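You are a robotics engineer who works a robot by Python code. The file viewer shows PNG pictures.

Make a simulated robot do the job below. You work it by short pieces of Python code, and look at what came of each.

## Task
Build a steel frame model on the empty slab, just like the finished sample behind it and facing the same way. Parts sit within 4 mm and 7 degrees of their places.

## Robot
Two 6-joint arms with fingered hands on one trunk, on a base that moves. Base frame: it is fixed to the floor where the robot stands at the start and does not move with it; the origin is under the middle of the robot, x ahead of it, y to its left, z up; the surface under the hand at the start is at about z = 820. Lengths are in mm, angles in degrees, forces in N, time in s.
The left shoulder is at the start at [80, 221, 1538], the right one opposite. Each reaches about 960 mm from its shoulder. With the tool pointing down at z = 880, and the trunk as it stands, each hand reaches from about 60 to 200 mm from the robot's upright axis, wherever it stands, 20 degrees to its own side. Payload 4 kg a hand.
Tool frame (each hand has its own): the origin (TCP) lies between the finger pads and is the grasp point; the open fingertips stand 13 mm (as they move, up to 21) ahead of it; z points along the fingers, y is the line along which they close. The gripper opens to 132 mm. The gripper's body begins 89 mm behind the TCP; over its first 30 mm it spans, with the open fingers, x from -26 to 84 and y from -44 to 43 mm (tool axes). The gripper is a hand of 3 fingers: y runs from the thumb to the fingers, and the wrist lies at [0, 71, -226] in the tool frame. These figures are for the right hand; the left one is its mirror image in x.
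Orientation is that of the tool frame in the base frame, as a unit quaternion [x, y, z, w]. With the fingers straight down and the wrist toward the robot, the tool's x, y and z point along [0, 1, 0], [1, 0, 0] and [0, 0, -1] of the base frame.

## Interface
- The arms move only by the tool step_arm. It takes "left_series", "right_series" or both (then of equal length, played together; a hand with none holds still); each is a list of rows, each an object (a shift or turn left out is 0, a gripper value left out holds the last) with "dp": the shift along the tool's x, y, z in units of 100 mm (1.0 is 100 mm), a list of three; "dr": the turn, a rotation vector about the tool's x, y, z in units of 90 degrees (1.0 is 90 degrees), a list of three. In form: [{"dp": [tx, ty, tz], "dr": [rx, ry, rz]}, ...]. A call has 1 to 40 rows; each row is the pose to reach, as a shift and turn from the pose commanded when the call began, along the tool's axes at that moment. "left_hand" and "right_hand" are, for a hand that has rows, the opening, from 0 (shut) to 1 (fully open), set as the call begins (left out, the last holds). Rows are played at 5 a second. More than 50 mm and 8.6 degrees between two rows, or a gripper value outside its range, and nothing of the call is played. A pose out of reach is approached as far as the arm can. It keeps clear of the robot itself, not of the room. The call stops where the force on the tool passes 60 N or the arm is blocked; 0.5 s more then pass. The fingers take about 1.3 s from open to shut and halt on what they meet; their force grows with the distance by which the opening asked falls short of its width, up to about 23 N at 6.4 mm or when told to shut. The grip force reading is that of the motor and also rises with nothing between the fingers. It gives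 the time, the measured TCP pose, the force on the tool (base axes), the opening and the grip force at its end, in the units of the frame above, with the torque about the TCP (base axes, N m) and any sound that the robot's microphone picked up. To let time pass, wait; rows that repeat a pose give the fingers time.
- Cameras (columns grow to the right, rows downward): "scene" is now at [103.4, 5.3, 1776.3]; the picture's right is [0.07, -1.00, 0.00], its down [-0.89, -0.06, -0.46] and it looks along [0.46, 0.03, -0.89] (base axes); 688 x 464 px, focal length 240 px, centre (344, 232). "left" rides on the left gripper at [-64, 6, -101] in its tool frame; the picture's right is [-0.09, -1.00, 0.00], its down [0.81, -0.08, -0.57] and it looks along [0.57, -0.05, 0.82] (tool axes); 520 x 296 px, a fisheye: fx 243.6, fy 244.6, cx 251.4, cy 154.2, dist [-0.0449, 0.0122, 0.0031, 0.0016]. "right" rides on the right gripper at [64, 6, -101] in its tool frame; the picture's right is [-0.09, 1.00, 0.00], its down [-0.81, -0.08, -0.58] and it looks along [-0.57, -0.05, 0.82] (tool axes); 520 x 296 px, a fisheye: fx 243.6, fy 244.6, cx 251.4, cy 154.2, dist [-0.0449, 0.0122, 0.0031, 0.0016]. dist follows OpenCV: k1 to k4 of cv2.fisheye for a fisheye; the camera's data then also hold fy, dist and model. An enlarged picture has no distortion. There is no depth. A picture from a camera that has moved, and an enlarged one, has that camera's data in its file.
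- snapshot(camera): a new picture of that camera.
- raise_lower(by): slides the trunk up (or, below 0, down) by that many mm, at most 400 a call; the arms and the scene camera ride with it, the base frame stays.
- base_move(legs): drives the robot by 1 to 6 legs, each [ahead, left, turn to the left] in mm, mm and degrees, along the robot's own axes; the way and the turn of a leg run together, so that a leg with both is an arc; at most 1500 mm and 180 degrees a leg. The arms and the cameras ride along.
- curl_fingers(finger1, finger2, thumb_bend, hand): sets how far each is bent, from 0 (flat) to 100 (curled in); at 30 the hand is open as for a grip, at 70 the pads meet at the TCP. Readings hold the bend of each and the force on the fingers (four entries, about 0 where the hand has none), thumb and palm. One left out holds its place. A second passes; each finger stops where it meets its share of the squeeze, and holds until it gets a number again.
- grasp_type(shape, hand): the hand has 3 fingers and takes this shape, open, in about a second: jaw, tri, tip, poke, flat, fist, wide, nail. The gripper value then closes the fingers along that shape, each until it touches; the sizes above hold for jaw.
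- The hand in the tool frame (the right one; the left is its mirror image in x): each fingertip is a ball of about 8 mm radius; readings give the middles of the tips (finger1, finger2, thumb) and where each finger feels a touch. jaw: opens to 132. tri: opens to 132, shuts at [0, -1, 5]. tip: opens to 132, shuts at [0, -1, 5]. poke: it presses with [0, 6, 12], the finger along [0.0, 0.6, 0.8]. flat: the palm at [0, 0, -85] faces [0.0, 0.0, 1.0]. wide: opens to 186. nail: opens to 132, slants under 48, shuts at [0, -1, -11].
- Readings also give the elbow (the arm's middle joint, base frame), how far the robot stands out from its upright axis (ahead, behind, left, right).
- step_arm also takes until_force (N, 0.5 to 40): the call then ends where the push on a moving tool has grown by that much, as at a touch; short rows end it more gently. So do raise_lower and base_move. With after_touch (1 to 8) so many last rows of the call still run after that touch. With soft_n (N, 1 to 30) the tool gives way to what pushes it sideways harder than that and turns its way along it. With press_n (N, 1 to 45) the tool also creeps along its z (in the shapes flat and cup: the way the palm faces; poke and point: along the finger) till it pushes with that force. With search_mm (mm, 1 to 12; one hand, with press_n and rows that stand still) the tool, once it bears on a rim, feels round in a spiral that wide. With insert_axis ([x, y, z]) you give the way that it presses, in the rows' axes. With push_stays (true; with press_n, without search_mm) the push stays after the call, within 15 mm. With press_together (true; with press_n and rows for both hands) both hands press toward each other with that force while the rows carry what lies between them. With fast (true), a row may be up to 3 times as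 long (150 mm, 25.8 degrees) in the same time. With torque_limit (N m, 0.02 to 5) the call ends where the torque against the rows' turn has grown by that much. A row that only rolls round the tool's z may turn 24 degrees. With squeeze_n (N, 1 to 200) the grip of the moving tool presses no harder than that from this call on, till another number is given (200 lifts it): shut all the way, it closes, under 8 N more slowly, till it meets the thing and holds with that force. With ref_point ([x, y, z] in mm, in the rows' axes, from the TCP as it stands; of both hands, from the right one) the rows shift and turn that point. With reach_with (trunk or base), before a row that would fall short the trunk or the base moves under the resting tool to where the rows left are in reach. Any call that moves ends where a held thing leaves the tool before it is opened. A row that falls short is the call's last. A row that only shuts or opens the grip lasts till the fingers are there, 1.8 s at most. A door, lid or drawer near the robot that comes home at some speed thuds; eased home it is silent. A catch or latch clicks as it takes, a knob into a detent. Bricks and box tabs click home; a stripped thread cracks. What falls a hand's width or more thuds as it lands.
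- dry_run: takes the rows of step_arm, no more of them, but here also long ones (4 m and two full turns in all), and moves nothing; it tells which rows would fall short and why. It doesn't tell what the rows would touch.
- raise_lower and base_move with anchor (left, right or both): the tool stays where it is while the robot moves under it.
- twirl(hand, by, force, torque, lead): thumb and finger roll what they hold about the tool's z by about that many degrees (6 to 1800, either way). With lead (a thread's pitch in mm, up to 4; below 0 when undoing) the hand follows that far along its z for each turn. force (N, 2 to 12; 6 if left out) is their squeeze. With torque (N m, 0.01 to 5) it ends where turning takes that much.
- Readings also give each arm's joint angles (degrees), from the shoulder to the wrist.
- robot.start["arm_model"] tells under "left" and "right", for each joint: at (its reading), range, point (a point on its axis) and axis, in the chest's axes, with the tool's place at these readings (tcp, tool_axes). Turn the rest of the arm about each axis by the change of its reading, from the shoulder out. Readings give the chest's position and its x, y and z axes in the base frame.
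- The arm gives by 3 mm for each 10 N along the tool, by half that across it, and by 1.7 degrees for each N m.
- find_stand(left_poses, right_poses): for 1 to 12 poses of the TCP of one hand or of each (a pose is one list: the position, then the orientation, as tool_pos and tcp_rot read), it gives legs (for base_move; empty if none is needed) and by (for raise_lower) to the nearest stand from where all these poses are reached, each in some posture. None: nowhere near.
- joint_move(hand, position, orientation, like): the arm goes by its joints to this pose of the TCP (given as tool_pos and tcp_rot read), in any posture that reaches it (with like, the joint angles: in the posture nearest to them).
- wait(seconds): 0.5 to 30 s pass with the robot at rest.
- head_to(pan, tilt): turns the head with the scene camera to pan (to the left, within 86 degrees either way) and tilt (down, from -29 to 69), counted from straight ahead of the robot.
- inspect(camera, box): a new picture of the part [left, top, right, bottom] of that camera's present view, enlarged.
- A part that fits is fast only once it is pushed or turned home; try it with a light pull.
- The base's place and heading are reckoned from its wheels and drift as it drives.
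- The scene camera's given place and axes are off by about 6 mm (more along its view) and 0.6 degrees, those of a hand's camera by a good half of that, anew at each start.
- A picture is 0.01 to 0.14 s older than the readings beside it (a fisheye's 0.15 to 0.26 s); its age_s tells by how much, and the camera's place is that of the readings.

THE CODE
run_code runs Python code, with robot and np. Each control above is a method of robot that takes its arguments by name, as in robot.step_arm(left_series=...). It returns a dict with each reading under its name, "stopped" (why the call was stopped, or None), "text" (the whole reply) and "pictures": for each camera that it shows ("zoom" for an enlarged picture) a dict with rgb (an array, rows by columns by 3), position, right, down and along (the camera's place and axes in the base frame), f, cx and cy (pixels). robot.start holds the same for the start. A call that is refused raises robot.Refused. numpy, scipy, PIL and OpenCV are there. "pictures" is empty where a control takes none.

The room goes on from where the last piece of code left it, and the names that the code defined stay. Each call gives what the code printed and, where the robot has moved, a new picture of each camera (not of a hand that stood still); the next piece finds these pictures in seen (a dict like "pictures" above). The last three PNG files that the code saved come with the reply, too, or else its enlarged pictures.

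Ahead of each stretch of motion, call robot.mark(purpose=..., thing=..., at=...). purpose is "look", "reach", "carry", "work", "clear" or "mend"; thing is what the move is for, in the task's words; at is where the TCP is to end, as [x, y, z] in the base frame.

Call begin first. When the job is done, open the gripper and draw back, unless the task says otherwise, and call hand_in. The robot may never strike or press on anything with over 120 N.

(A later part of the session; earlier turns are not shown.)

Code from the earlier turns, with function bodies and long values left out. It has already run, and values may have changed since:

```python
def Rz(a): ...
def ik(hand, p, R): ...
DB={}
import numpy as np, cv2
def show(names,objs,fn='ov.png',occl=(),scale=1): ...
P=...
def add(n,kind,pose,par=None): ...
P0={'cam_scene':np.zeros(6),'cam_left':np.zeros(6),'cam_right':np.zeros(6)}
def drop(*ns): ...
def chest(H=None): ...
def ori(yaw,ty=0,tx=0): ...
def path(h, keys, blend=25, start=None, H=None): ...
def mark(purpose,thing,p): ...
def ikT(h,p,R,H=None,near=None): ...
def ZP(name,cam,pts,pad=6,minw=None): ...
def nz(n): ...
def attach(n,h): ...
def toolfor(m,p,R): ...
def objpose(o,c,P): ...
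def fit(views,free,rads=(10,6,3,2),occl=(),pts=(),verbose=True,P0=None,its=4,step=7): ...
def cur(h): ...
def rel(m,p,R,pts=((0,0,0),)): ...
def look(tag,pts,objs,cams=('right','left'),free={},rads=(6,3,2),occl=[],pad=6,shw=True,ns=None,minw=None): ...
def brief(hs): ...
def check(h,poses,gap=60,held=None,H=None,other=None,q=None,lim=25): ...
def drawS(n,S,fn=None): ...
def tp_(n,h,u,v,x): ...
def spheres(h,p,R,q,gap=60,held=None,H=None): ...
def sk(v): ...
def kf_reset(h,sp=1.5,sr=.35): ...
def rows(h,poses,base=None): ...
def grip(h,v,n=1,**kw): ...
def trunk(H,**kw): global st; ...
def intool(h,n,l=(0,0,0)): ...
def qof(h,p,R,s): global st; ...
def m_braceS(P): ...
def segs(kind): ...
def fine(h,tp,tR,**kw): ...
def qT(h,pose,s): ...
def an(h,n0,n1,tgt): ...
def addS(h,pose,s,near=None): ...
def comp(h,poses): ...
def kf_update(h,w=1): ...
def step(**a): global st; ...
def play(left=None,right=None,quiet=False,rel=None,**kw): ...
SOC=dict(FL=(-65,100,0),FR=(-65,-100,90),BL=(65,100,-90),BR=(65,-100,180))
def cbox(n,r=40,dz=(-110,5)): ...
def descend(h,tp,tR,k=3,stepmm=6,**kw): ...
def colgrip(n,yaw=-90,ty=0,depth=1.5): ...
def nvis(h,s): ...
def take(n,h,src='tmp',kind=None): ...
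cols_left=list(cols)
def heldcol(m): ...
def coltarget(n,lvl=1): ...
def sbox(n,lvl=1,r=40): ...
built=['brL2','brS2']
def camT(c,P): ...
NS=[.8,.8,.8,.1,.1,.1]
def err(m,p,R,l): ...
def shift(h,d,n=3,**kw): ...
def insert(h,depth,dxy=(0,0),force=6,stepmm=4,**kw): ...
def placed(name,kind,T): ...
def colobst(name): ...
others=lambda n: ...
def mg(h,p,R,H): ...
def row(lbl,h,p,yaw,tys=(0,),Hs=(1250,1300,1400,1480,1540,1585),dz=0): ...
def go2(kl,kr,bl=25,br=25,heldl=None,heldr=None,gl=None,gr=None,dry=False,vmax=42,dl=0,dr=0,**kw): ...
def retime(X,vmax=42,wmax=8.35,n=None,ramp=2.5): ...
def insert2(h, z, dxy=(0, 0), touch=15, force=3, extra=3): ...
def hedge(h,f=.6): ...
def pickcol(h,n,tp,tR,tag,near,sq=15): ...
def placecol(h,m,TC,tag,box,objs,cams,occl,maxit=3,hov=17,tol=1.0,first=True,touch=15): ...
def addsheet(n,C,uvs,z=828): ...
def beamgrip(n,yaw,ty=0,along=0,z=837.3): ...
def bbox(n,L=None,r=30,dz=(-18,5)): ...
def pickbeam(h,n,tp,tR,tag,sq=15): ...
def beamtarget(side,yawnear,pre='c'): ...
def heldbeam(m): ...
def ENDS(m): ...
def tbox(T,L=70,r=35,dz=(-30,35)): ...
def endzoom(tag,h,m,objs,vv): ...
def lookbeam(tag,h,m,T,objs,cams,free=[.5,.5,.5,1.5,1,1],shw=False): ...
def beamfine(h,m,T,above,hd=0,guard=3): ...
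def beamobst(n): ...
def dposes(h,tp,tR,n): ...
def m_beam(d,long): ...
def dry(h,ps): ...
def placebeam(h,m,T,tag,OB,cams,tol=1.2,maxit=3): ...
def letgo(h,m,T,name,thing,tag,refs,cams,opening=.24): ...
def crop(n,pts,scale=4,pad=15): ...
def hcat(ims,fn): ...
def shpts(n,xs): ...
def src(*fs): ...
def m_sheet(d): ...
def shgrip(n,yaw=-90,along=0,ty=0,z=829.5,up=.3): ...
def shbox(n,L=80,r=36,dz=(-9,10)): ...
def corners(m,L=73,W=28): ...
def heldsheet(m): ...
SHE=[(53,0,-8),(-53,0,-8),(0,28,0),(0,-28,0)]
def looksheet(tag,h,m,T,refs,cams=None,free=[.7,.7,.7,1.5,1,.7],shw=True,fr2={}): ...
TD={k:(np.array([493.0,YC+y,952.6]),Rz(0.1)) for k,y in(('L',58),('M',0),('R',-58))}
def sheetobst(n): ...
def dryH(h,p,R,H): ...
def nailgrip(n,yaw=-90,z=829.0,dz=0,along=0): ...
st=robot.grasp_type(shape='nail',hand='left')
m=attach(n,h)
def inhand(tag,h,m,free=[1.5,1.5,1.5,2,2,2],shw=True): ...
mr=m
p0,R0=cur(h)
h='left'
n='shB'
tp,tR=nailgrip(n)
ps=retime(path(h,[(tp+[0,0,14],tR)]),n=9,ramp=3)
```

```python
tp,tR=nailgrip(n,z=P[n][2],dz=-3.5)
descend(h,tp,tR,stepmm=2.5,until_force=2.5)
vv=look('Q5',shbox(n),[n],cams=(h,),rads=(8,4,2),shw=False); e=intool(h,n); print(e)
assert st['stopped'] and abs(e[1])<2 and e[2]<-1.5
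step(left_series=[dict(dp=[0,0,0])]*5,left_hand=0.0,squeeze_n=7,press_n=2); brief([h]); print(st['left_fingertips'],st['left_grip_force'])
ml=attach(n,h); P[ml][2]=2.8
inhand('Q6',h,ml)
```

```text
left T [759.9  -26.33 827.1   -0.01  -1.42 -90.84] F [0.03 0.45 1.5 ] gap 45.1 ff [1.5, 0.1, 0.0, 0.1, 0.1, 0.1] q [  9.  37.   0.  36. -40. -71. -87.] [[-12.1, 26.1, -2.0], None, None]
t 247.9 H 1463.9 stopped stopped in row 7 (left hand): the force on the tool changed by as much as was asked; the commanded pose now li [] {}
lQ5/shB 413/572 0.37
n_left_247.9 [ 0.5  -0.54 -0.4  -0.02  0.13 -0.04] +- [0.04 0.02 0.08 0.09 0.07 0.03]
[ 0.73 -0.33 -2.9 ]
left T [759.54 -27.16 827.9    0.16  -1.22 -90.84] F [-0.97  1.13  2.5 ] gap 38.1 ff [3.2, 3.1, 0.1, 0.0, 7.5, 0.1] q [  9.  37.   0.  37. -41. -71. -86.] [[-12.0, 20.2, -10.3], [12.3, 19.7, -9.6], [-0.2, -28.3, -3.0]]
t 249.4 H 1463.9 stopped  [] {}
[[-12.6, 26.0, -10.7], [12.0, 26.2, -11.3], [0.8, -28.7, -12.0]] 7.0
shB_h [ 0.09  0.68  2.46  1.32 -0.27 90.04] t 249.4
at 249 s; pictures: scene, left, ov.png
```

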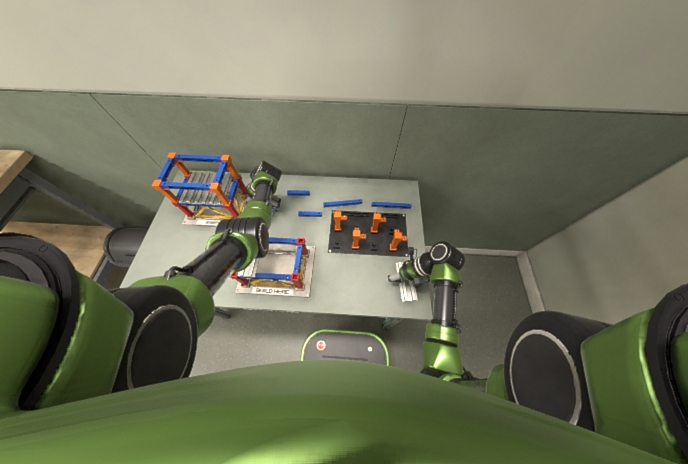

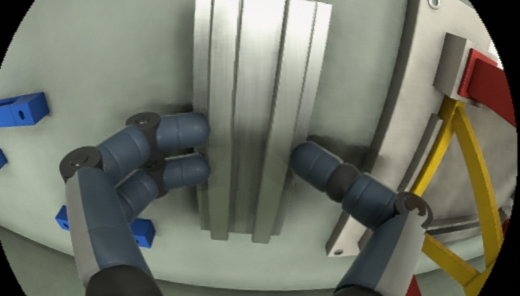

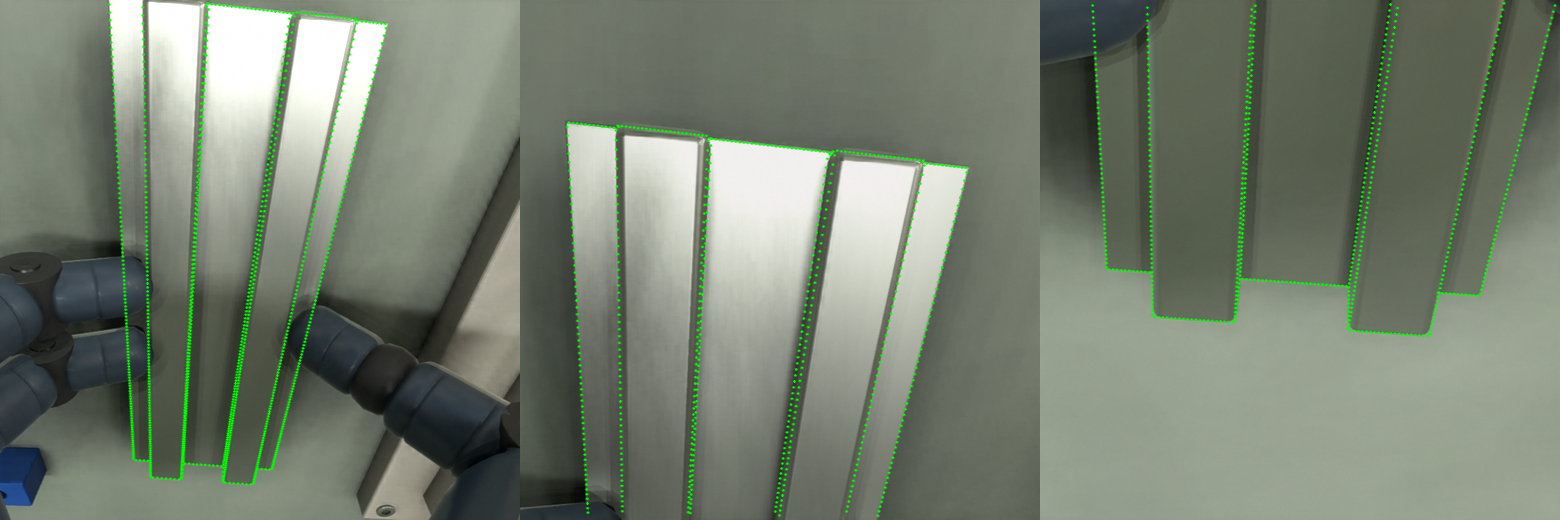

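```python
mark('carry','deck sheet to the middle of the lower beams',toolfor(ml,*TD['M'])[0])
p0,R0=cur(h); play(left=[(p0+[0,0,z],R0) for z in(3,8,10)],rel=True); print(st['left_fingertips'])
x0=P[ml].copy(); inhand('Q7','left',ml,shw=False); inhand('Q7','right',mr,shw=False)
print(P[ml]-x0)
if abs(P[ml][3]-x0[3])<1 and abs(P[ml][2]-x0[2])<.6:
    trunk(1582); inhand('Q8','left',ml); inhand('Q8','right',mr,shw=False)
```

```text
left T [759.77 -27.76 836.6    0.1   -1.45 -91.09] F [ 0.55  0.95 -0.9 ] gap 37.6 ff [2.9, 2.9, 0.0, 0.0, 6.0, 0.0] q [  9.  36.   0.  41. -40. -73. -88.] [[-11.4, 20.7, -9.8], [11.9, 20.2, -10.6], [0.3, -28.6, -2.2]]
t 250.4 H 1463.8 stopped  [] {}
[[-12.6, 26.0, -10.7], [12.0, 26.2, -11.3], [0.8, -28.7, -12.0]]
shB_h [-0.04  0.7   1.92  0.69 -0.21 90.02] t 250.4
shR_h [ 0.6   0.79  2.65  2.11 -0.16 90.01] t 250.4
[-0.13  0.02 -0.54 -0.63  0.06 -0.02]
left T [758.86 -27.35 953.3   -0.01  -1.42 -91.09] F [ 0.11 -0.41 -1.1 ] gap 37.6 ff [2.9, 2.9, 0.0, 0.0, 5.9, 0.1] q [  9.  36.   0.  40. -40. -73. -88.] [[-12.2, 20.2, -10.5], [11.1, 20.6, -9.5], [0.1, -28.3, -1.7]]
right T [ 471.8  -607.05  951.6    -0.11   -1.41  -82.82] F [-0.22  0.82 -1.2 ] gap 38.2 ff [3.3, 3.1, 0.1, 0.0, 6.1, 0.1] q [  10.  -13.    0.  104.   37. -102.   77.] [[11.9, 21.4, -10.4], [-11.8, 20.4, -10.3], [-1.4, -26.5, -1.6]]
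t 252.2 H 1583.5 stopped  [] {}
shB_h [-0.05  0.7   1.9   0.76 -0.12 90.  ] t 252.2
shR_h [ 0.58  0.82  2.54  2.4  -0.14 89.99] t 252.2
at 252 s; pictures: scene, right, left, ov.png
```

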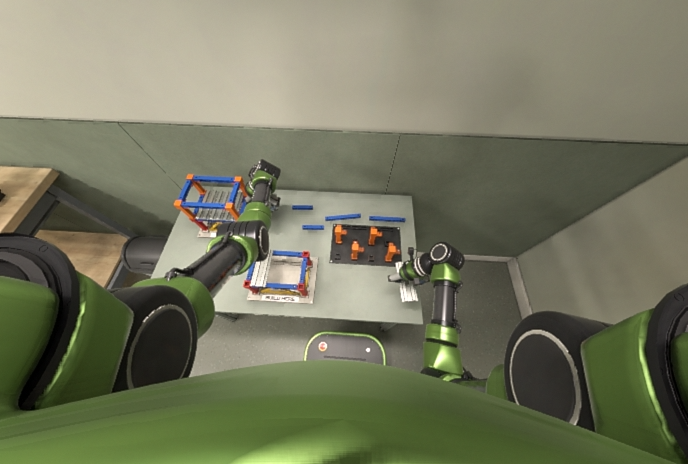

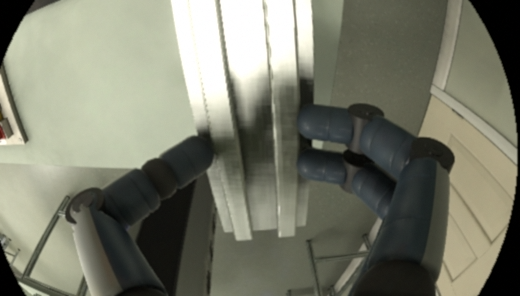

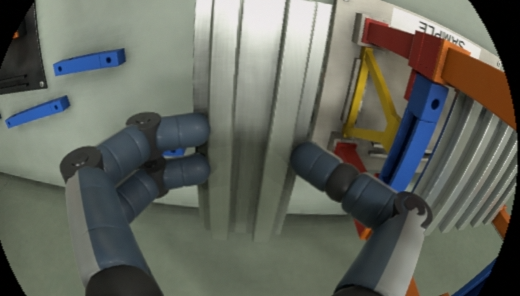

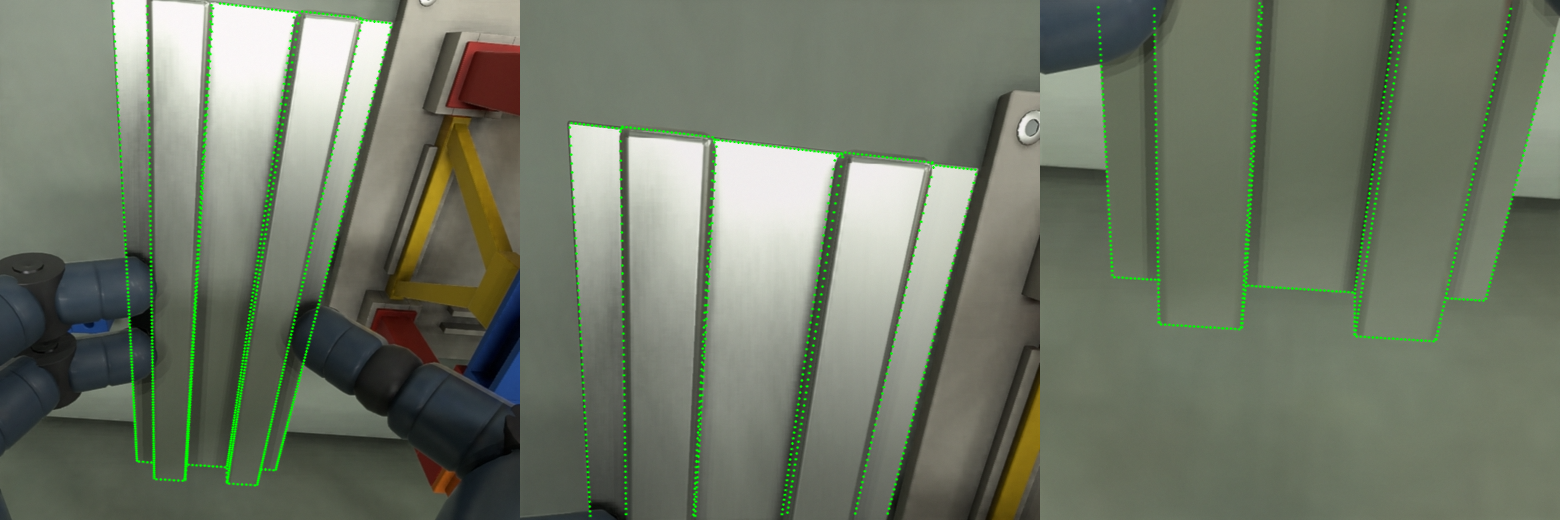

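```python
h='left'; m=ml; T=TD['M']
lp,lR=toolfor(m,T[0]+[0,-3.5,11],T[1]); p0,R0=cur(h)
kl=[(np.array([700,-105,970.]),lR),(np.array([600,-128,970.]),lR),(lp+[15,-1,3],lR),(lp,lR)]
ps=retime(path(h,kl,blend=30),vmax=26,ramp=3.5); check(h,ps,40,heldsheet(m))
assert dry(h,ps)
play(left=ps); print(st['left_fingertips'])
refs=['F1','B1','L1','R1','cFL','cFR','cBL','cBR','D1','slab']
vv=looksheet('R',h,m,T,refs)
```

```text
left 16 rows; joint margin 20@11 dq 6 end q [ -2. -12.   0. 106. -40. -94. -90.] {'sample': (38, 0), 'B1': (4, 11), 'D1': (-1, 15), 'D1r': (0, 15), 'F1': (5, 15)}
every row is in reach
left T [ 490.96 -127.1   961.7    -0.21   -0.78  -89.89] F [ 0.07  0.53 -1.6 ] gap 37.6 ff [2.8, 2.9, 0.0, 0.1, 5.9, 0.0] q [ -3. -12.   0. 105. -39. -94. -90.] [[-11.2, 20.4, -10.1], [11.7, 19.9, -10.0], [-0.2, -28.7, -2.2]]
t 256.1 H 1583.1 stopped  [] {}
[[-12.6, 26.0, -10.7], [12.0, 26.2, -11.3], [0.8, -28.7, -12.0]]
shB_h [-0.07  0.79  1.8   0.53  0.02 90.  ] [ 1.11  1.62  0.23 -0.02  0.25  0.17]
rel rot [-0.26  0.47  0.18] [-0.2  -3.4  10.68] [-0.19 -3.73 11.56] [-0.21 -3.53 11.  ] [-0.04 -3.53 11.25]
at 256 s; pictures: scene, left, ov.png
```

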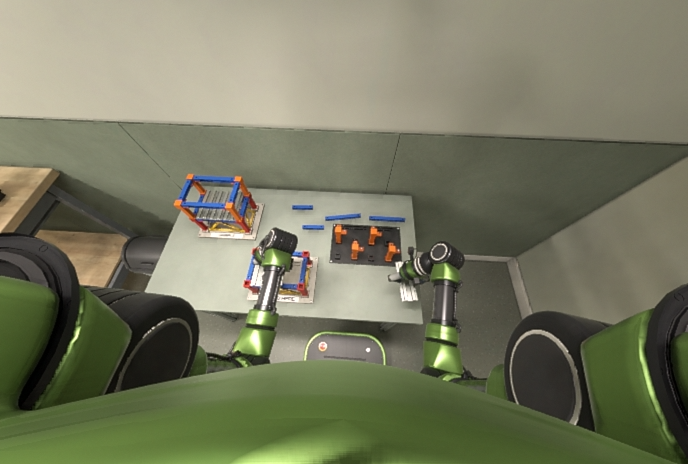

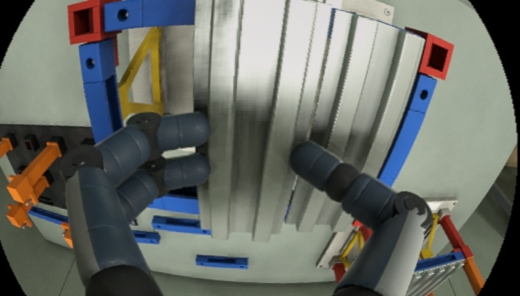

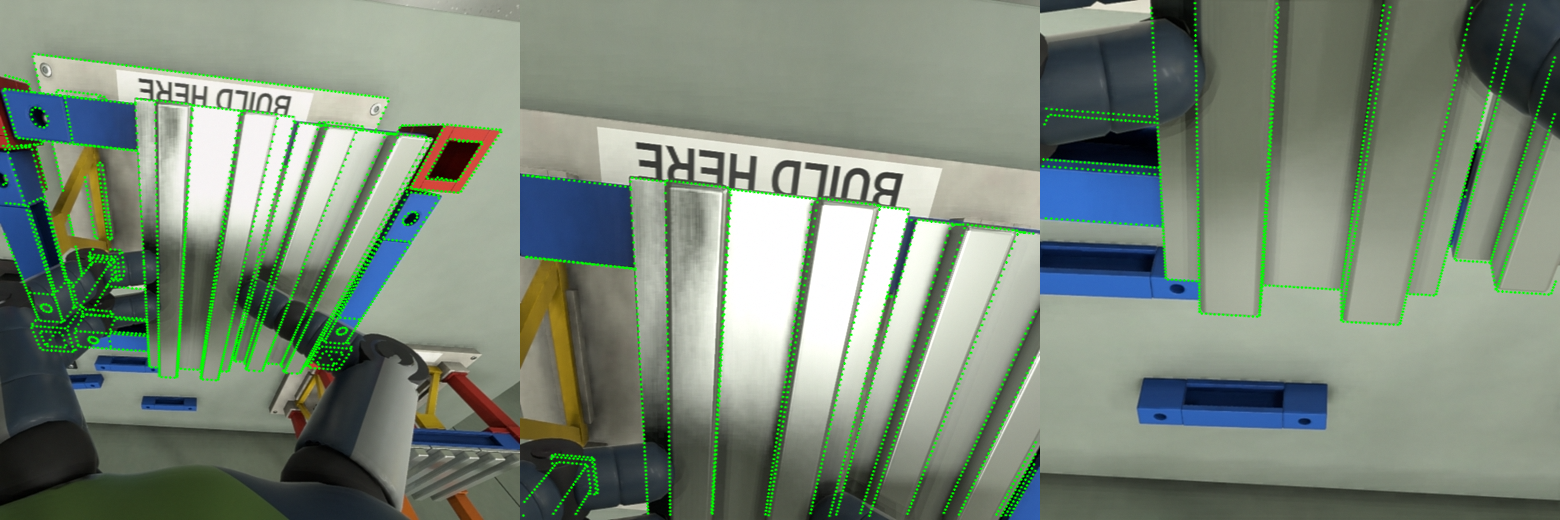

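```python
p0,R0=cur(h)
play(left=[(p0+np.array(d),R0) for d in((.2,.8,-2.5),(.3,1.8,-5),(.3,2.8,-7),(.3,3.4,-9),(.3,3.6,-11),(.3,3.6,-12.5))],rel=True,until_force=2.5); print(st['left_fingertips'])
vv=looksheet('R1',h,m,T,refs,fr2={'D1':[.3,.5,0,0,0,.3]}); print(P['D1'])
```

```text
left T [ 492.81 -122.86  952.3    -0.29   -0.63  -89.89] F [-0.91 -0.17 -0.8 ] gap 37.3 ff [3.0, 3.1, 0.1, 0.0, 6.8, 0.0] q [ -2. -12.   0. 103. -39. -93. -89.] [[-11.7, 20.0, -9.6], [12.7, 20.6, -9.8], [-0.4, -27.5, -2.9]]
t 257.9 H 1583.1 stopped stopped in row 6 (left hand): the force on the tool changed by as much as was asked; the commanded pose now li [] {}
[[-12.6, 26.0, -10.7], [12.0, 26.2, -11.3], [0.8, -28.7, -12.0]]
shB_h [ 0.04  0.77  1.79  0.48  0.06 90.02] [ 0.72  0.44 -0.94 -0.    0.25  0.1 ]
rel rot [-0.15  0.6   0.12] [ 1.23 -0.5  -0.01] [ 1.24 -0.73  1.1 ] [ 1.26 -0.59  0.47] [ 1.38 -0.59  0.62]
[493.47 -63.82 952.73  -0.21  -0.04  -0.01]
at 258 s; pictures: scene, left, ov.png
```

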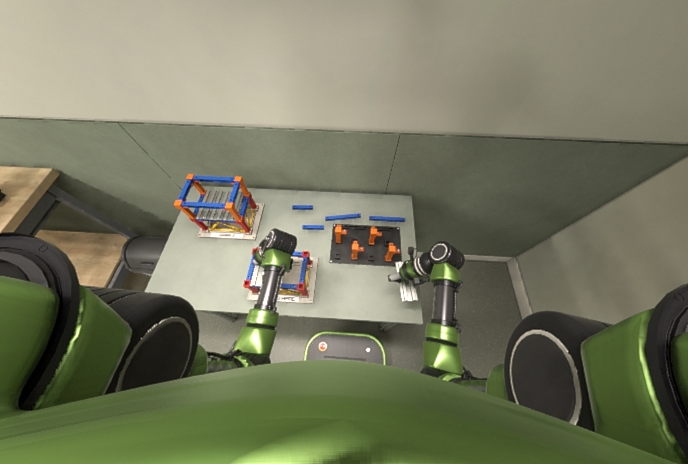

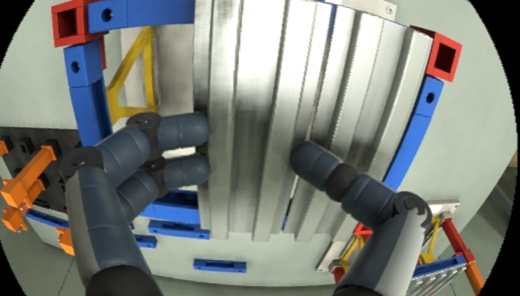

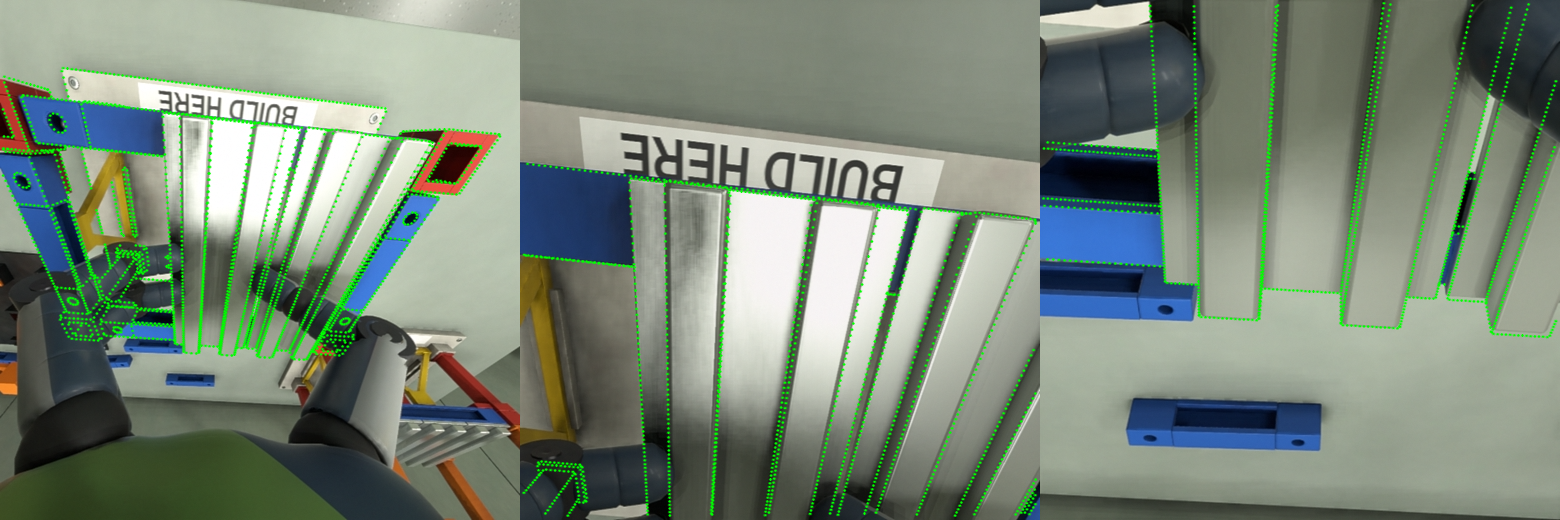

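```python
mark('clear','deck sheet',cur(h)[0]+[0,0,25])
p0,R0=cur(h); q,Q=objpose(m,dict(st=st),P)
play(left=[(p0+np.array(d),R0) for d in((0,0,0),(0,0,0),(0,0,2),(0,0,7),(0,0,16),(0,0,25))],rel=True,left_hand=.315)
add('D2','sheet',[q[0],q[1],952.7,0,0,.2]); built.append('D2'); drop(m)
vv=look('R2',tbox(TD['M'],90,100),['D2']+refs,cams=(h,),occl=built,free={'D2':[1,1,1,1,1,1],'D1':[1,1,.3,0,0,1]},rads=(6,3,2)); rel('D2',*TD['M'],SHE); rel('D1',*TD['L'],SHE)
sheetobst('D2'); sheetobst('D1')
```

```text
left T [ 492.88 -122.33  977.     -0.24   -0.89  -89.78] F [ 0.93 -0.19 -0.7 ] gap 40.9 ff [0.0, 0.0, 0.0, 0.1, 0.1, 0.0] q [ -2. -12.   0. 108. -40. -96. -92.] 
t 259.9 H 1583.1 stopped  [] {}
lR2/D2 148/184 0.48; lR2/F1 21/59 1.03; lR2/B1 6/30 0.31; lR2/L1 42/58 0.43; lR2/R1 52/87 0.51; lR2/cFL 29/34 0.44; lR2/cFR 44/47 0.23; lR2/D1 134/183 0.25; lR2/slab 60/93 0.19
n_left_259.9 [ 0.42  0.47 -0.02  0.05  0.   -0.13] +- [0.11 0.2  0.17 0.08 0.07 0.05]
D2 [ 494.34 -121.31  952.48   -0.41    0.08    0.25] +- [0.22 0.21 0.55 0.77 0.56 0.17]
D1 [493.13 -63.13 952.75  -0.21  -0.04  -0.29] +- [0.31 0.25 0.27 0.18]
rel rot [-0.41  0.08  0.15] [ 1.33  0.62 -0.19] [ 1.33  0.34 -0.05] [ 1.26  0.54 -0.31] [1.41 0.54 0.08]
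rel rot [-0.21 -0.04 -0.39] [0.13 0.33 0.19] [0.13 1.06 0.12] [0.32 0.72 0.05] [-0.07  0.72  0.26]
at 260 s; pictures: scene, left, ov.png
```

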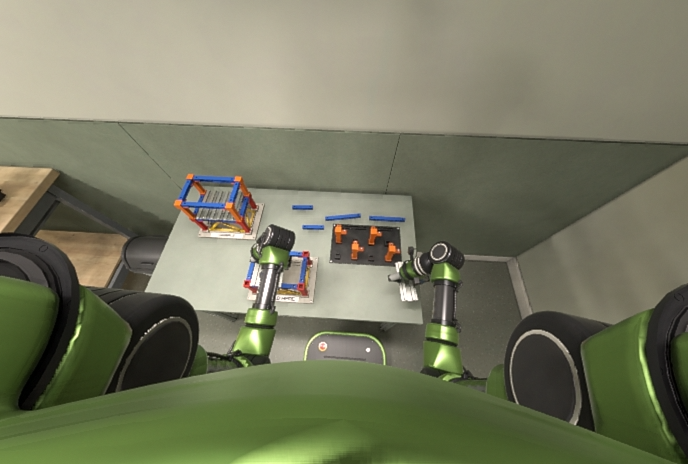

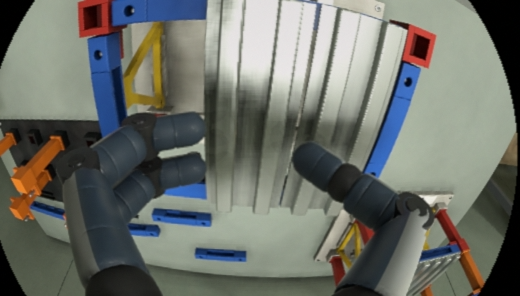

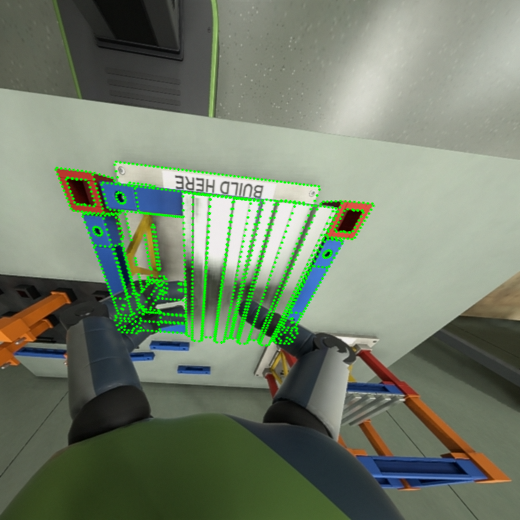

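```python
H=1583
def m2(h,p,R,dzs=(0,40)):
    r=[ikT(h,np.array(p,float)+[0,0,dz],R,H) for dz in dzs]
    return '   --    ' if any(q is None for m_,q in r) else '%3d(%4d)'%(min(m_ for m_,q in r),r[0][1][6])
print('pick      ',*['%9d'%w for w in(-90,0,90,180)])
for h in('left','right'):
    for n in cols_left: print(h[0],n,'    ',*[m2(h,np.r_[P[n][:2],942.5],ori(w)) for w in(-90,0,90,180)])
print('place')
for h in('left','right'):
    for k in SOC: print(h[0],k,'%4d'%SOC[k][2],*[m2(h,P['c'+k][:3]+[0,0,102.5],ori(w),(0,22)) for w in(-90,0,90,180)])
print('top beams')
for H in(1583,1520,1460):
  for h in('left','right'):
    for k,xy,ws in(('F',(428,-122),(0,180)),('B',(557.5,-122),(0,180)),('L',(492.5,-21.5),(90,-90)),('R',(492.5,-222),(90,-90))):
        print(H,h[0],k,*['%d:'%w+m2(h,[*xy,1053],ori(w),(0,28)) for w in ws],end=' | ')
    print()
```

```text
pick             -90         0        90       180
l oF2        2( -55)  -7(  28)  35( 105)  31(-137)
l oF4         --        --      48( 114)  47(-119)
l oB1       11( -63)  -4(  16)  30(  94)  17(-151)
l oB3         --        --      44( 102)  36(-130)
r oF2       32( 102) -10(  25)   3( -59)  26(-142)
r oF4       19(  87) -16(   7)  10( -75)   2(-168)
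r oB1       41( 101)    --        --      32(-135)
r oB3       28(  91)  -5(  13)  12( -66)  12(-157)
place
l FL    0  17(-116) -30( -44) -19(  67)  14( 137)
l FR   90  -7( -82) -37(  14)   5(  96)   7(-163)
l BL  -90  16(-111) -30( -31) -10(  76)  18( 152)
l BR  180  -2( -89) -34(  10)   5(  99)   0(-171)
r FL    0  19( 151)    --        --      32(-100)
r FR   90  26( 144) -11(  67) -23( -39)  23(-118)
r BL  -90  29( 132)    --        --        --    
r BR  180  35( 131)  -9(  51) -10( -47)  33(-127)
top beams
1583 l F 0:-37( -18) 180:  8( 160) | 1583 l B 0:-35( -12) 180:  2( 169) | 1583 l L 90:-15(  73) -90: 16(-113) | 1583 l R 90:  4(  98) -90: -5( -86) | 
1583 r F 0: -1(  66) 180: 25(-111) | 1583 r B 0:   --     180: 36(-117) | 1583 r L 90:   --     -90: 27( 142) | 1583 r R 90:-18( -44) -90: 32( 137) | 
1520 l F 0:-48( -24) 180:  0( 162) | 1520 l B 0:-45( -15) 180:  0( 170) | 1520 l L 90:-23(  82) -90:  7(-120) | 1520 l R 90: -3( 106) -90:-13( -96) | 
1520 r F 0: -9(  73) 180: 17(-117) | 1520 r B 0: -3(  54) 180: 29(-123) | 1520 r L 90:   --     -90: 23( 147) | 1520 r R 90:-26( -51) -90: 26( 141) | 
1460 l F 0:-57( -42) 180: -7( 165) | 1460 l B 0:-54( -23) 180:  0( 172) | 1460 l L 90:-28(  94) -90:  0(-128) | 1460 l R 90:-11( 116) -90:-20(-107) | 
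1460 r F 0:-15(  80) 180: 11(-122) | 1460 r B 0:-11(  61) 180: 22(-128) | 1460 r L 90:   --     -90: 20( 150) | 1460 r R 90:-32( -59) -90: 17( 146) |
at 260 s; pictures: none, as the robot has not moved
```

```python
H=1583
def mm(h,p,R,dzs): return min(ikT(h,np.array(p,float)+[0,0,dz],R,H)[0] for dz in dzs)
def best(h,n,k,w):
    out=[]
    for ty in(-12,-8,-4,0,4,8,12):
        for tx in(-12,-8,-4,0,4,8):
            a=mm(h,np.r_[P[n][:2],942.5],ori(w,ty,tx),(0,40)); b=mm(h,P['c'+k][:3]+[0,0,102.5],ori(w+SOC[k][2],ty,tx),(0,22))
            out.append((min(a,b)-.25*np.hypot(ty,tx),ty,tx,round(a),round(b)))
    out.sort(reverse=True); print(h,n,k,w,[o[1:] for o in out[:4]])
for a in(('right','oB3','FR',-90),('right','oF4','FR',-90),('right','oB3','BR',-90),('right','oB3','BR',0),('right','oB3','BL',0),('right','oF2','BR',0),('left','oF2','BL',-90),('left','oB1','BR',-90),('left','oB1','FR',0),('left','oF2','BR',-90),('left','oB1','BL',-90)): best(*a)
print(ikT('right',P['cFR'][:3]+[0,0,102.5],ori(0),H), [ (j['range']) for j in robot.start['arm_model']['right']['joints']] if 'joints' in robot.start['arm_model']['right'] else robot.start['arm_model']['right'])
```

```text
right oB3 FR -90 [(12, -12, 37, -1), (12, -8, 37, -3), (8, -12, 34, -4), (8, -8, 34, -5)]
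right oF4 FR -90 [(12, -12, 31, -1), (12, -8, 30, -3), (8, -12, 27, -4), (8, -8, 27, -5)]
right oB3 BR -90 [(-12, -12, 23, -3), (-8, -12, 24, -5), (-12, -8, 23, -5), (-4, -12, 26, -6)]
right oB3 BR 0 [(4, -12, -2, 27), (8, -12, -2, 25), (0, -12, -2, 29), (12, -12, -1, 24)]
right oB3 BL 0 [(0, 0, -6, 29), (8, -8, -4, 22), (4, -4, -5, 27), (-4, 0, -6, 17)]
right oF2 BR 0 [(12, -12, -2, 24), (8, -12, -3, 25), (4, -12, -4, 27), (0, -12, -4, 29)]
left oF2 BL -90 [(12, -12, 13, 15), (8, -12, 11, 15), (12, -8, 11, 15), (8, -8, 9, 16)]
left oB1 BR -90 [(-8, -8, 11, 12), (-8, -12, 12, 13), (-8, -4, 10, 12), (-8, 0, 10, 11)]
left oB1 FR 0 [(-8, -12, 0, 11), (-4, -12, -1, 12), (-12, -12, 0, 10), (0, -12, -1, 8)]
left oF2 BR -90 [(0, -8, 5, 6), (0, -4, 4, 6), (0, -12, 7, 6), (0, 0, 2, 6)]
left oB1 BL -90 [(12, -4, 17, 17), (8, -4, 15, 17), (4, -8, 15, 15), (8, -8, 17, 16)]
(np.float64(-8.961718888202341), array([ -52.15,   19.72,    0.  ,   83.06,   37.62, -123.96,   67.39])) {'at': [-12.24, 65.89, 0.0, 10.1, 8.61, -114.97, 13.11], 'range': [[-107.0, 107.0], [-66.0, 124.0], [0.0, 0.0], [2.0, 147.0], [-164.0, 164.0], [-115.0, 115.0], [-172.0, 172.0]], 'point': [[73.5, -221.5, 104.0], [73.9, -221.5, 0.3], [174.4, -199.7, -45.2], [424.0, -145.6, -116.8], [519.0, -125.0, -179.7], [739.8, -77.2, -235.1], [695.1, -77.2, -289.0]], 'axis': [[0.004, 0.0004, -1.0], [0.2119, -0.9773, 0.0004], [0.0, 0.0, 0.0], [0.2119, -0.9773, 0.0004], [0.9492, 0.2057, -0.2383], [0.1747, -0.9739, -0.145], [-0.638, 0.0002, -0.77]], 'slides': [False, False, False, False, False, False, False], 'tcp': [670.5, -77.1, -461.2], 'tool_axes': [[0.0, 1.0, 0.0002], [1.0, 0.0, 0.0062], [0.0062, 0.0002, -1.0]]}
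at 260 s; pictures: none, as the robot has not moved
```

```python
def ikB(h,p,R,H,b):
    cp,cR=chest(H); D=Rz(b[2]); cp=cp+[b[0],b[1],0]; cR=D@cR
    so=ik(h,cR.T@(np.array(p,float)+[0,0,3]-cp),cR.T@R)
    return (so[0][0] if so[0][1][3]>22 else min(so[0][0],so[0][1][3]-22)) if so else -99
def mB(h,p,R,Hs,b,dzs=(0,25)): return max((min(ikB(h,np.array(p,float)+[0,0,dz],R,H,b) for dz in dzs),H) for H in Hs)
HL=(1250,1300,1350,1400,1450,1500); HU=(1460,1520,1583)
def tasks(b):
    t={}
    t['pkB3']=mB('right',np.r_[P['oB3'][:2],942],ori(-90),(1583,),b); t['pkF4']=mB('right',np.r_[P['oF4'][:2],942],ori(-90),(1583,),b)
    t['FR0']=mB('right',P['cFR'][:3]+[0,0,102.5],ori(0),(1583,),b)
    t['FR0t']=mB('right',P['cFR'][:3]+[0,0,102.5],ori(0,6,-4),(1583,),b)
    t['F']=mB('right',[428,-135,1053],ori(180),HU,b); t['B']=mB('right',[557.5,-135,1053],ori(180),HU,b)
    t['Rr']=mB('right',[492.5,-222,1053],ori(-90),HU,b); t['Lr']=mB('right',[492.5,-21,1053],ori(-90),HU,b); t['Ll']=mB('left',[492.5,-21,1053],ori(-90),HU,b); t['Rl']=mB('left',[492.5,-222,1053],ori(90),HU,b)
    for n in('b3','b5','b2'): t[n]=mB('right',np.r_[P[n][:2],837],ori(P[n][5]+90),HL,b)
    for n in('b2','lb2'): t[n+'l']=mB('left',np.r_[P[n][:2],837],ori(P[n][5]+90),HL,b)
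    return t
for b in((0,0,0),(0,-60,0),(0,-90,0),(0,-120,0),(30,-120,0),(-40,-60,0),(-80,0,0),(0,0,-20),(0,-60,-15),(0,-60,15)):
    print(b,' '.join('%s %d/%d'%(k,v[0],v[1]//10) for k,v in tasks(b).items()))
```

```text
(0, 0, 0) pkB3 30/158 pkF4 21/158 FR0 -12/158 FR0t -8/158 F 25/158 B 37/158 Rr 33/158 Lr 27/158 Ll 17/158 Rl 4/158 b3 11/140 b5 1/150 b2 35/135 b2l 1/150 lb2l -7/145
(0, -60, 0) pkB3 35/158 pkF4 26/158 FR0 -6/158 FR0t -3/158 F 28/158 B 41/158 Rr 30/158 Lr 25/152 Ll 22/158 Rl -2/158 b3 16/135 b5 11/150 b2 35/125 b2l -7/150 lb2l 0/145
(0, -90, 0) pkB3 38/158 pkF4 29/158 FR0 -2/158 FR0t 0/158 F 31/158 B 36/152 Rr 29/158 Lr 23/146 Ll 24/158 Rl -5/158 b3 21/135 b5 12/145 b2 20/125 b2l -2/150 lb2l 2/140
(0, -120, 0) pkB3 40/158 pkF4 32/158 FR0 0/158 FR0t 3/158 F 32/158 B 34/146 Rr 28/158 Lr -99/158 Ll 27/158 Rl -8/158 b3 21/130 b5 16/145 b2 -99/150 b2l 1/150 lb2l 6/140
(30, -120, 0) pkB3 39/158 pkF4 31/158 FR0 0/158 FR0t 3/158 F 30/158 B 33/152 Rr 25/158 Lr -99/158 Ll 28/158 Rl -10/158 b3 24/135 b5 20/150 b2 -2/125 b2l 2/150 lb2l 8/145
(-40, -60, 0) pkB3 38/158 pkF4 27/158 FR0 -6/158 FR0t -3/158 F 32/158 B 38/152 Rr 34/158 Lr 26/146 Ll 21/158 Rl -1/158 b3 14/130 b5 6/140 b2 -99/150 b2l -7/150 lb2l -1/135
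(-80, 0, 0) pkB3 29/158 pkF4 25/158 FR0 -11/158 FR0t -8/158 F 32/158 B 44/158 Rr 35/158 Lr 33/152 Ll 15/158 Rl 5/158 b3 6/125 b5 -1/135 b2 -99/150 b2l 2/150 lb2l -7/130
(0, 0, -20) pkB3 27/158 pkF4 25/158 FR0 -10/158 FR0t -7/158 F 23/158 B 34/158 Rr 36/158 Lr 32/152 Ll 19/158 Rl 0/158 b3 7/125 b5 0/135 b2 -99/150 b2l -4/150 lb2l -1/150
(0, -60, -15) pkB3 34/158 pkF4 29/158 FR0 -4/158 FR0t -1/158 F 24/158 B 34/146 Rr 35/158 Lr -99/158 Ll 24/158 Rl -7/158 b3 -99/150 b5 8/140 b2 -99/150 b2l -2/150 lb2l 6/150
(0, -60, 15) pkB3 31/158 pkF4 23/158 FR0 -7/158 FR0t -4/158 F 22/158 B 33/158 Rr 25/158 Lr 21/158 Ll 20/158 Rl 0/158 b3 19/145 b5 6/150 b2 38/135 b2l -5/150 lb2l -2/135
at 260 s; pictures: none, as the robot has not moved
```

```python
HU=(1400,1460,1520,1583)
def tasks(b):
    t={}
    t['FR0']=mB('right',P['cFR'][:3]+[0,0,102.5],ori(0),(1540,1583,),b)
    t['FR0t']=mB('right',P['cFR'][:3]+[0,0,102.5],ori(0,8,-6),(1540,1583,),b)
    t['F']=mB('right',[428,-135,1053],ori(180),HU,b); t['B']=mB('right',[557.5,-135,1053],ori(180),HU,b)
    t['Fl']=mB('left',[428,-110,1053],ori(180),HU,b); t['Bl']=mB('left',[557.5,-110,1053],ori(180),HU,b)
    t['Rr']=mB('right',[492.5,-222,1053],ori(-90),HU,b); t['Ll']=mB('left',[492.5,-21,1053],ori(-90),HU,b); t['Rl']=mB('left',[492.5,-222,1053],ori(-90),HU,b)
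    for n in('b3','b5','b2'): t[n]=mB('right',np.r_[P[n][:2],837],ori(P[n][5]+90),(1200,)+HL,b)
    for n in('b2','lb2','b3'): t[n+'l']=mB('left',np.r_[P[n][:2],837],ori(P[n][5]+90),HL,b)
    return t
for b in((0,-120,0),(0,-150,0),(0,-180,0),(0,-220,0),(40,-150,0),(40,-180,0),(20,-180,10),(20,-200,20),(0,-150,10)):
    print(b,' '.join('%s %d/%d'%(k,v[0],v[1]//10) for k,v in tasks(b).items()))
print(st['stands out'],st['robot x, y, heading'])
```

```text
(0, -120, 0) FR0 0/158 FR0t 4/158 F 32/158 B 34/146 Fl 17/158 Bl 21/158 Rr 28/158 Ll 27/158 Rl 8/158 b3 21/130 b5 16/145 b2 -99/150 b2l 1/150 lb2l 6/140 b3l 18/150
(0, -150, 0) FR0 5/158 FR0t 7/158 F 30/152 B 26/140 Fl 20/158 Bl 25/158 Rr 27/158 Ll 29/158 Rl 11/158 b3 22/125 b5 21/145 b2 -99/150 b2l 6/150 lb2l 10/140 b3l 13/150
(0, -180, 0) FR0 5/154 FR0t 12/158 F 29/146 B -99/158 Fl 23/158 Bl 28/158 Rr 27/158 Ll 31/158 Rl 14/158 b3 -1/120 b5 22/145 b2 -99/150 b2l 11/150 lb2l 14/140 b3l 8/150
(0, -220, 0) FR0 -99/158 FR0t 20/158 F -99/158 B -99/158 Fl 25/158 Bl 32/158 Rr 28/158 Ll 33/158 Rl 18/158 b3 -99/150 b5 26/140 b2 -99/150 b2l 17/150 lb2l 16/135 b3l 1/150
(40, -150, 0) FR0 4/158 FR0t 7/158 F 26/152 B 29/146 Fl 17/158 Bl 28/158 Rr 23/158 Ll 30/158 Rl 12/158 b3 24/130 b5 25/150 b2 -99/150 b2l 7/150 lb2l 12/145 b3l 11/150
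(40, -180, 0) FR0 9/158 FR0t 11/158 F 25/146 B -99/158 Fl 21/158 Bl 31/158 Rr 23/158 Ll 32/158 Rl 16/158 b3 25/125 b5 24/145 b2 -99/150 b2l 12/150 lb2l 17/145 b3l 7/150
(20, -180, 10) FR0 6/158 FR0t 9/158 F 27/152 B 28/140 Fl 24/158 Bl 26/158 Rr 21/158 Ll 30/158 Rl 13/158 b3 29/135 b5 27/150 b2 -99/150 b2l 9/150 lb2l 11/135 b3l 7/145
(20, -200, 20) FR0 6/158 FR0t 9/158 F 24/152 B 29/146 Fl 30/158 Bl 25/158 Rr 17/158 Ll 31/158 Rl 14/158 b3 31/140 b5 26/150 b2 35/120 b2l 13/150 lb2l 10/125 b3l 4/140
(0, -150, 10) FR0 2/158 FR0t 6/158 F 33/158 B 31/146 Fl 23/158 Bl 21/158 Rr 24/158 Ll 27/158 Rl 10/158 b3 26/135 b5 22/150 b2 26/120 b2l 4/150 lb2l 8/135 b3l 12/145
[455.0, 290.0, 360.0, 329.0] [289.2, -291.0, 29.0]
at 260 s; pictures: none, as the robot has not moved
```

```python
h='right'; m=mr; T=TD['R']; T=(T[0]+[0.3,.2,0],T[1])
rp,rR=toolfor(m,T[0]+[0,0,12],T[1]); p0,R0=cur(h); pl,Rl=cur('left')
kr=[(np.array([478,-520,978.]),R0),(rp+[0,-50,14],rR),(rp+[0,-6,8],rR),(rp,rR)]
kl=[(pl+[0,15,25],Rl),(np.array([500,35,1015.]),ori(-90))]
a,b=go2(kl,kr,heldr=heldsheet(m),vmax=28,dry=True)
```

```text
left 19 rows; joint margin 18@1 dq 5 end q [  25.   -6.    0.  108.  -36.  -84. -117.] {'D1': (15, 0), 'D1r': (9, 0), 'D2': (16, 0), 'D2r': (10, 0)}
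right 19 rows; joint margin 13@0 dq 5 end q [-51.  17.   0.  72.  26. -61. 134.] {'R1': (3, 18), 'cFR': (7, 18), 'cBR': (7, 18), 'B1': (6, 18), 'F1': (6, 18), 'cFRp': (13, 18), 'cFRq': (20, 17), 'cBRp': (20, 17), 'cBRq': (13, 18), 'D2': (-3, 18), 'D2r': (-3, 18), 'brR4': (23, 18), 'cFRb': (24, 18), 'cBRc': (24, 18)}
every row is in reach
at 260 s; pictures: scene
```

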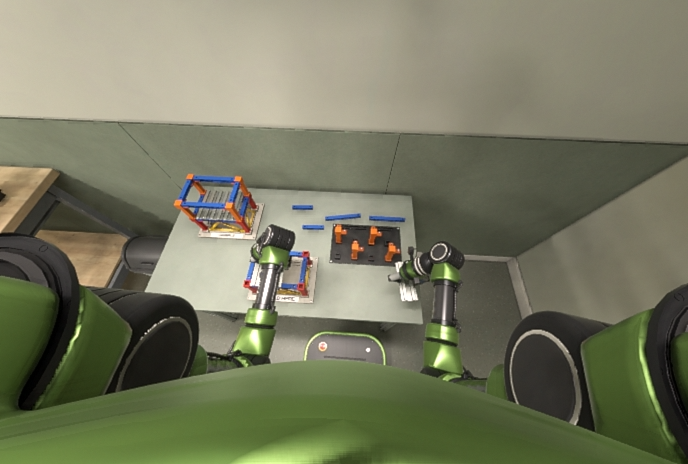

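```python
mark('carry','deck sheet to the right place on the lower beams',toolfor(m,*T)[0])
go2(kl,kr,heldr=heldsheet(m),vmax=28); print(st['right_fingertips'])
refs=['F1','B1','L1','R1','cFL','cFR','cBL','cBR','D1','D2','slab']
vv=looksheet('S',h,m,T,refs)
```

```text
left 19 rows; joint margin 18@1 dq 5 end q [  25.   -6.    0.  108.  -36.  -84. -117.] {'D1': (15, 0), 'D1r': (9, 0), 'D2': (16, 0), 'D2r': (10, 0)}
right 19 rows; joint margin 13@0 dq 5 end q [-51.  17.   0.  72.  26. -61. 134.] {'R1': (3, 18), 'cFR': (7, 18), 'cBR': (7, 18), 'B1': (6, 18), 'F1': (6, 18), 'cFRp': (13, 18), 'cFRq': (20, 17), 'cBRp': (20, 17), 'cBRq': (13, 18), 'D2': (-3, 18), 'D2r': (-3, 18), 'brR4': (23, 18), 'cFRb': (24, 18), 'cBRc': (24, 18)}
left T [ 500.03   35.03 1014.9     0.05   -0.25  -90.  ] F [0.36 0.83 0.3 ] gap 40.9 ff [0.1, 0.0, 0.1, 0.1, 0.0, 0.1] q [  25.   -6.    0.  108.  -36.  -84. -117.] 
right T [ 492.4  -177.71  963.     -0.12   -2.22  -89.89] F [-0.47 -0.42 -1.9 ] gap 37.8 ff [2.9, 3.1, 0.0, 0.0, 6.1, 0.0] q [-52.  16.   0.  73.  26. -61. 134.] [[11.9, 19.7, -10.1], [-11.8, 19.7, -10.2], [-2.5, -27.5, -2.5]]
t 264.2 H 1582.7 stopped  [] {}
err left [ 0.03  0.03 -0.1 ] [-0.25 -0.05 -0.  ]
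err right [-0.08  1.47  0.96] [ 0.18 -0.02  0.  ]
[[11.9, 27.7, -10.1], [-12.5, 26.1, -11.7], [-0.3, -28.5, -11.9]]
shR_h [ 0.41  0.83  2.17  0.83  1.23 89.9 ] [ 0.3  -1.09  0.27 -0.27  0.01 -0.25]
rel rot [-1.65  1.36 -0.38] [ 0.02 -0.06 11.6 ] [ 0.06  0.68 14.11] [ 0.4   0.53 12.04] [ 0.05  0.55 13.66]
at 264 s; pictures: scene, right, left, ov.png
```

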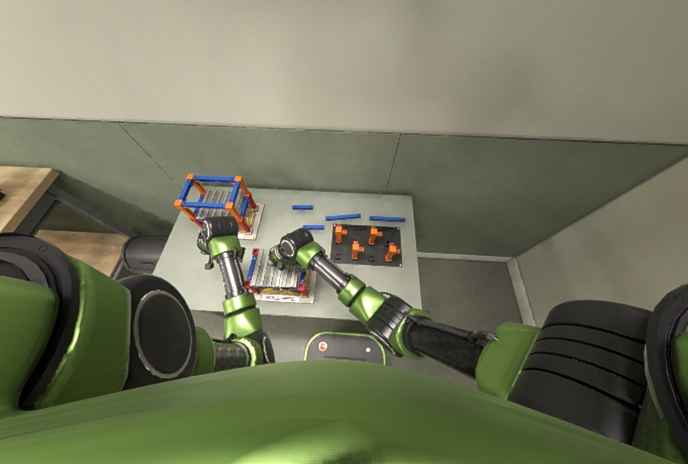

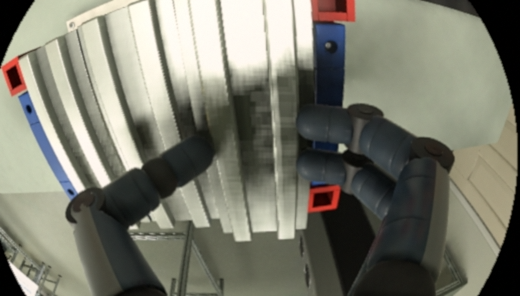

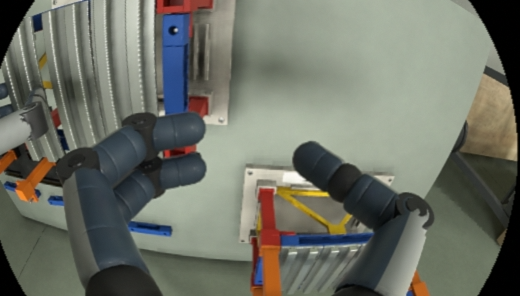

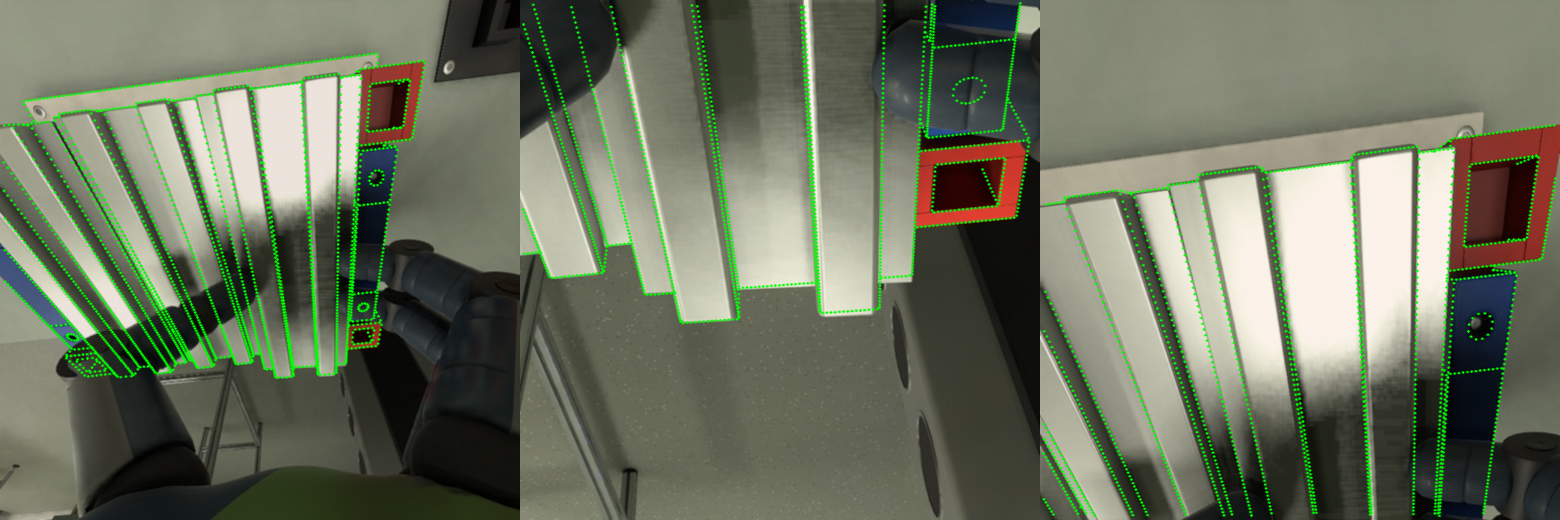

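```python
P[m][:]=[.5,.8,2.4,0,0,90]
vv2={k:[m] for k in('rS','rSa','rSb')}
occ={k:DB[k]['occl'] for k in vv2}
fit(vv2,{m:[1,1,2,3,2,1]},rads=(8,6,4,3,2))
fit(vv,{m:[.5,.5,1,1,1,.5],nz('rS'):NS},rads=(4,3,2),P0=P0); rel(m,*T,SHE)
show(list(vv),vv,'ov.png',occl=built)
```

```text
rS/shR_h 224/365 0.40; rSa/shR_h 312/578 0.52; rSb/shR_h 211/349 0.43
shR_h [ 0.41  0.83  2.16  0.85  1.23 89.9 ] +- [0.01 0.04 0.07 0.12 0.07 0.02]
rS 0.50; rSa 0.45; rSb 0.48
shR_h [ 0.41  0.83  2.16  0.85  1.23 89.9 ] +- [0.01 0.04 0.07 0.12 0.07 0.02]
n_right_264.2 [ 0.3  -1.08  0.28 -0.26  0.01 -0.24] +- [0.03 0.03 0.03 0.03 0.03 0.02]
rel rot [-1.63  1.36 -0.37] [ 0.02 -0.04 11.6 ] [ 0.05  0.68 14.11] [ 0.4   0.54 12.05] [ 0.06  0.56 13.65]
at 264 s; pictures: ov.png
```

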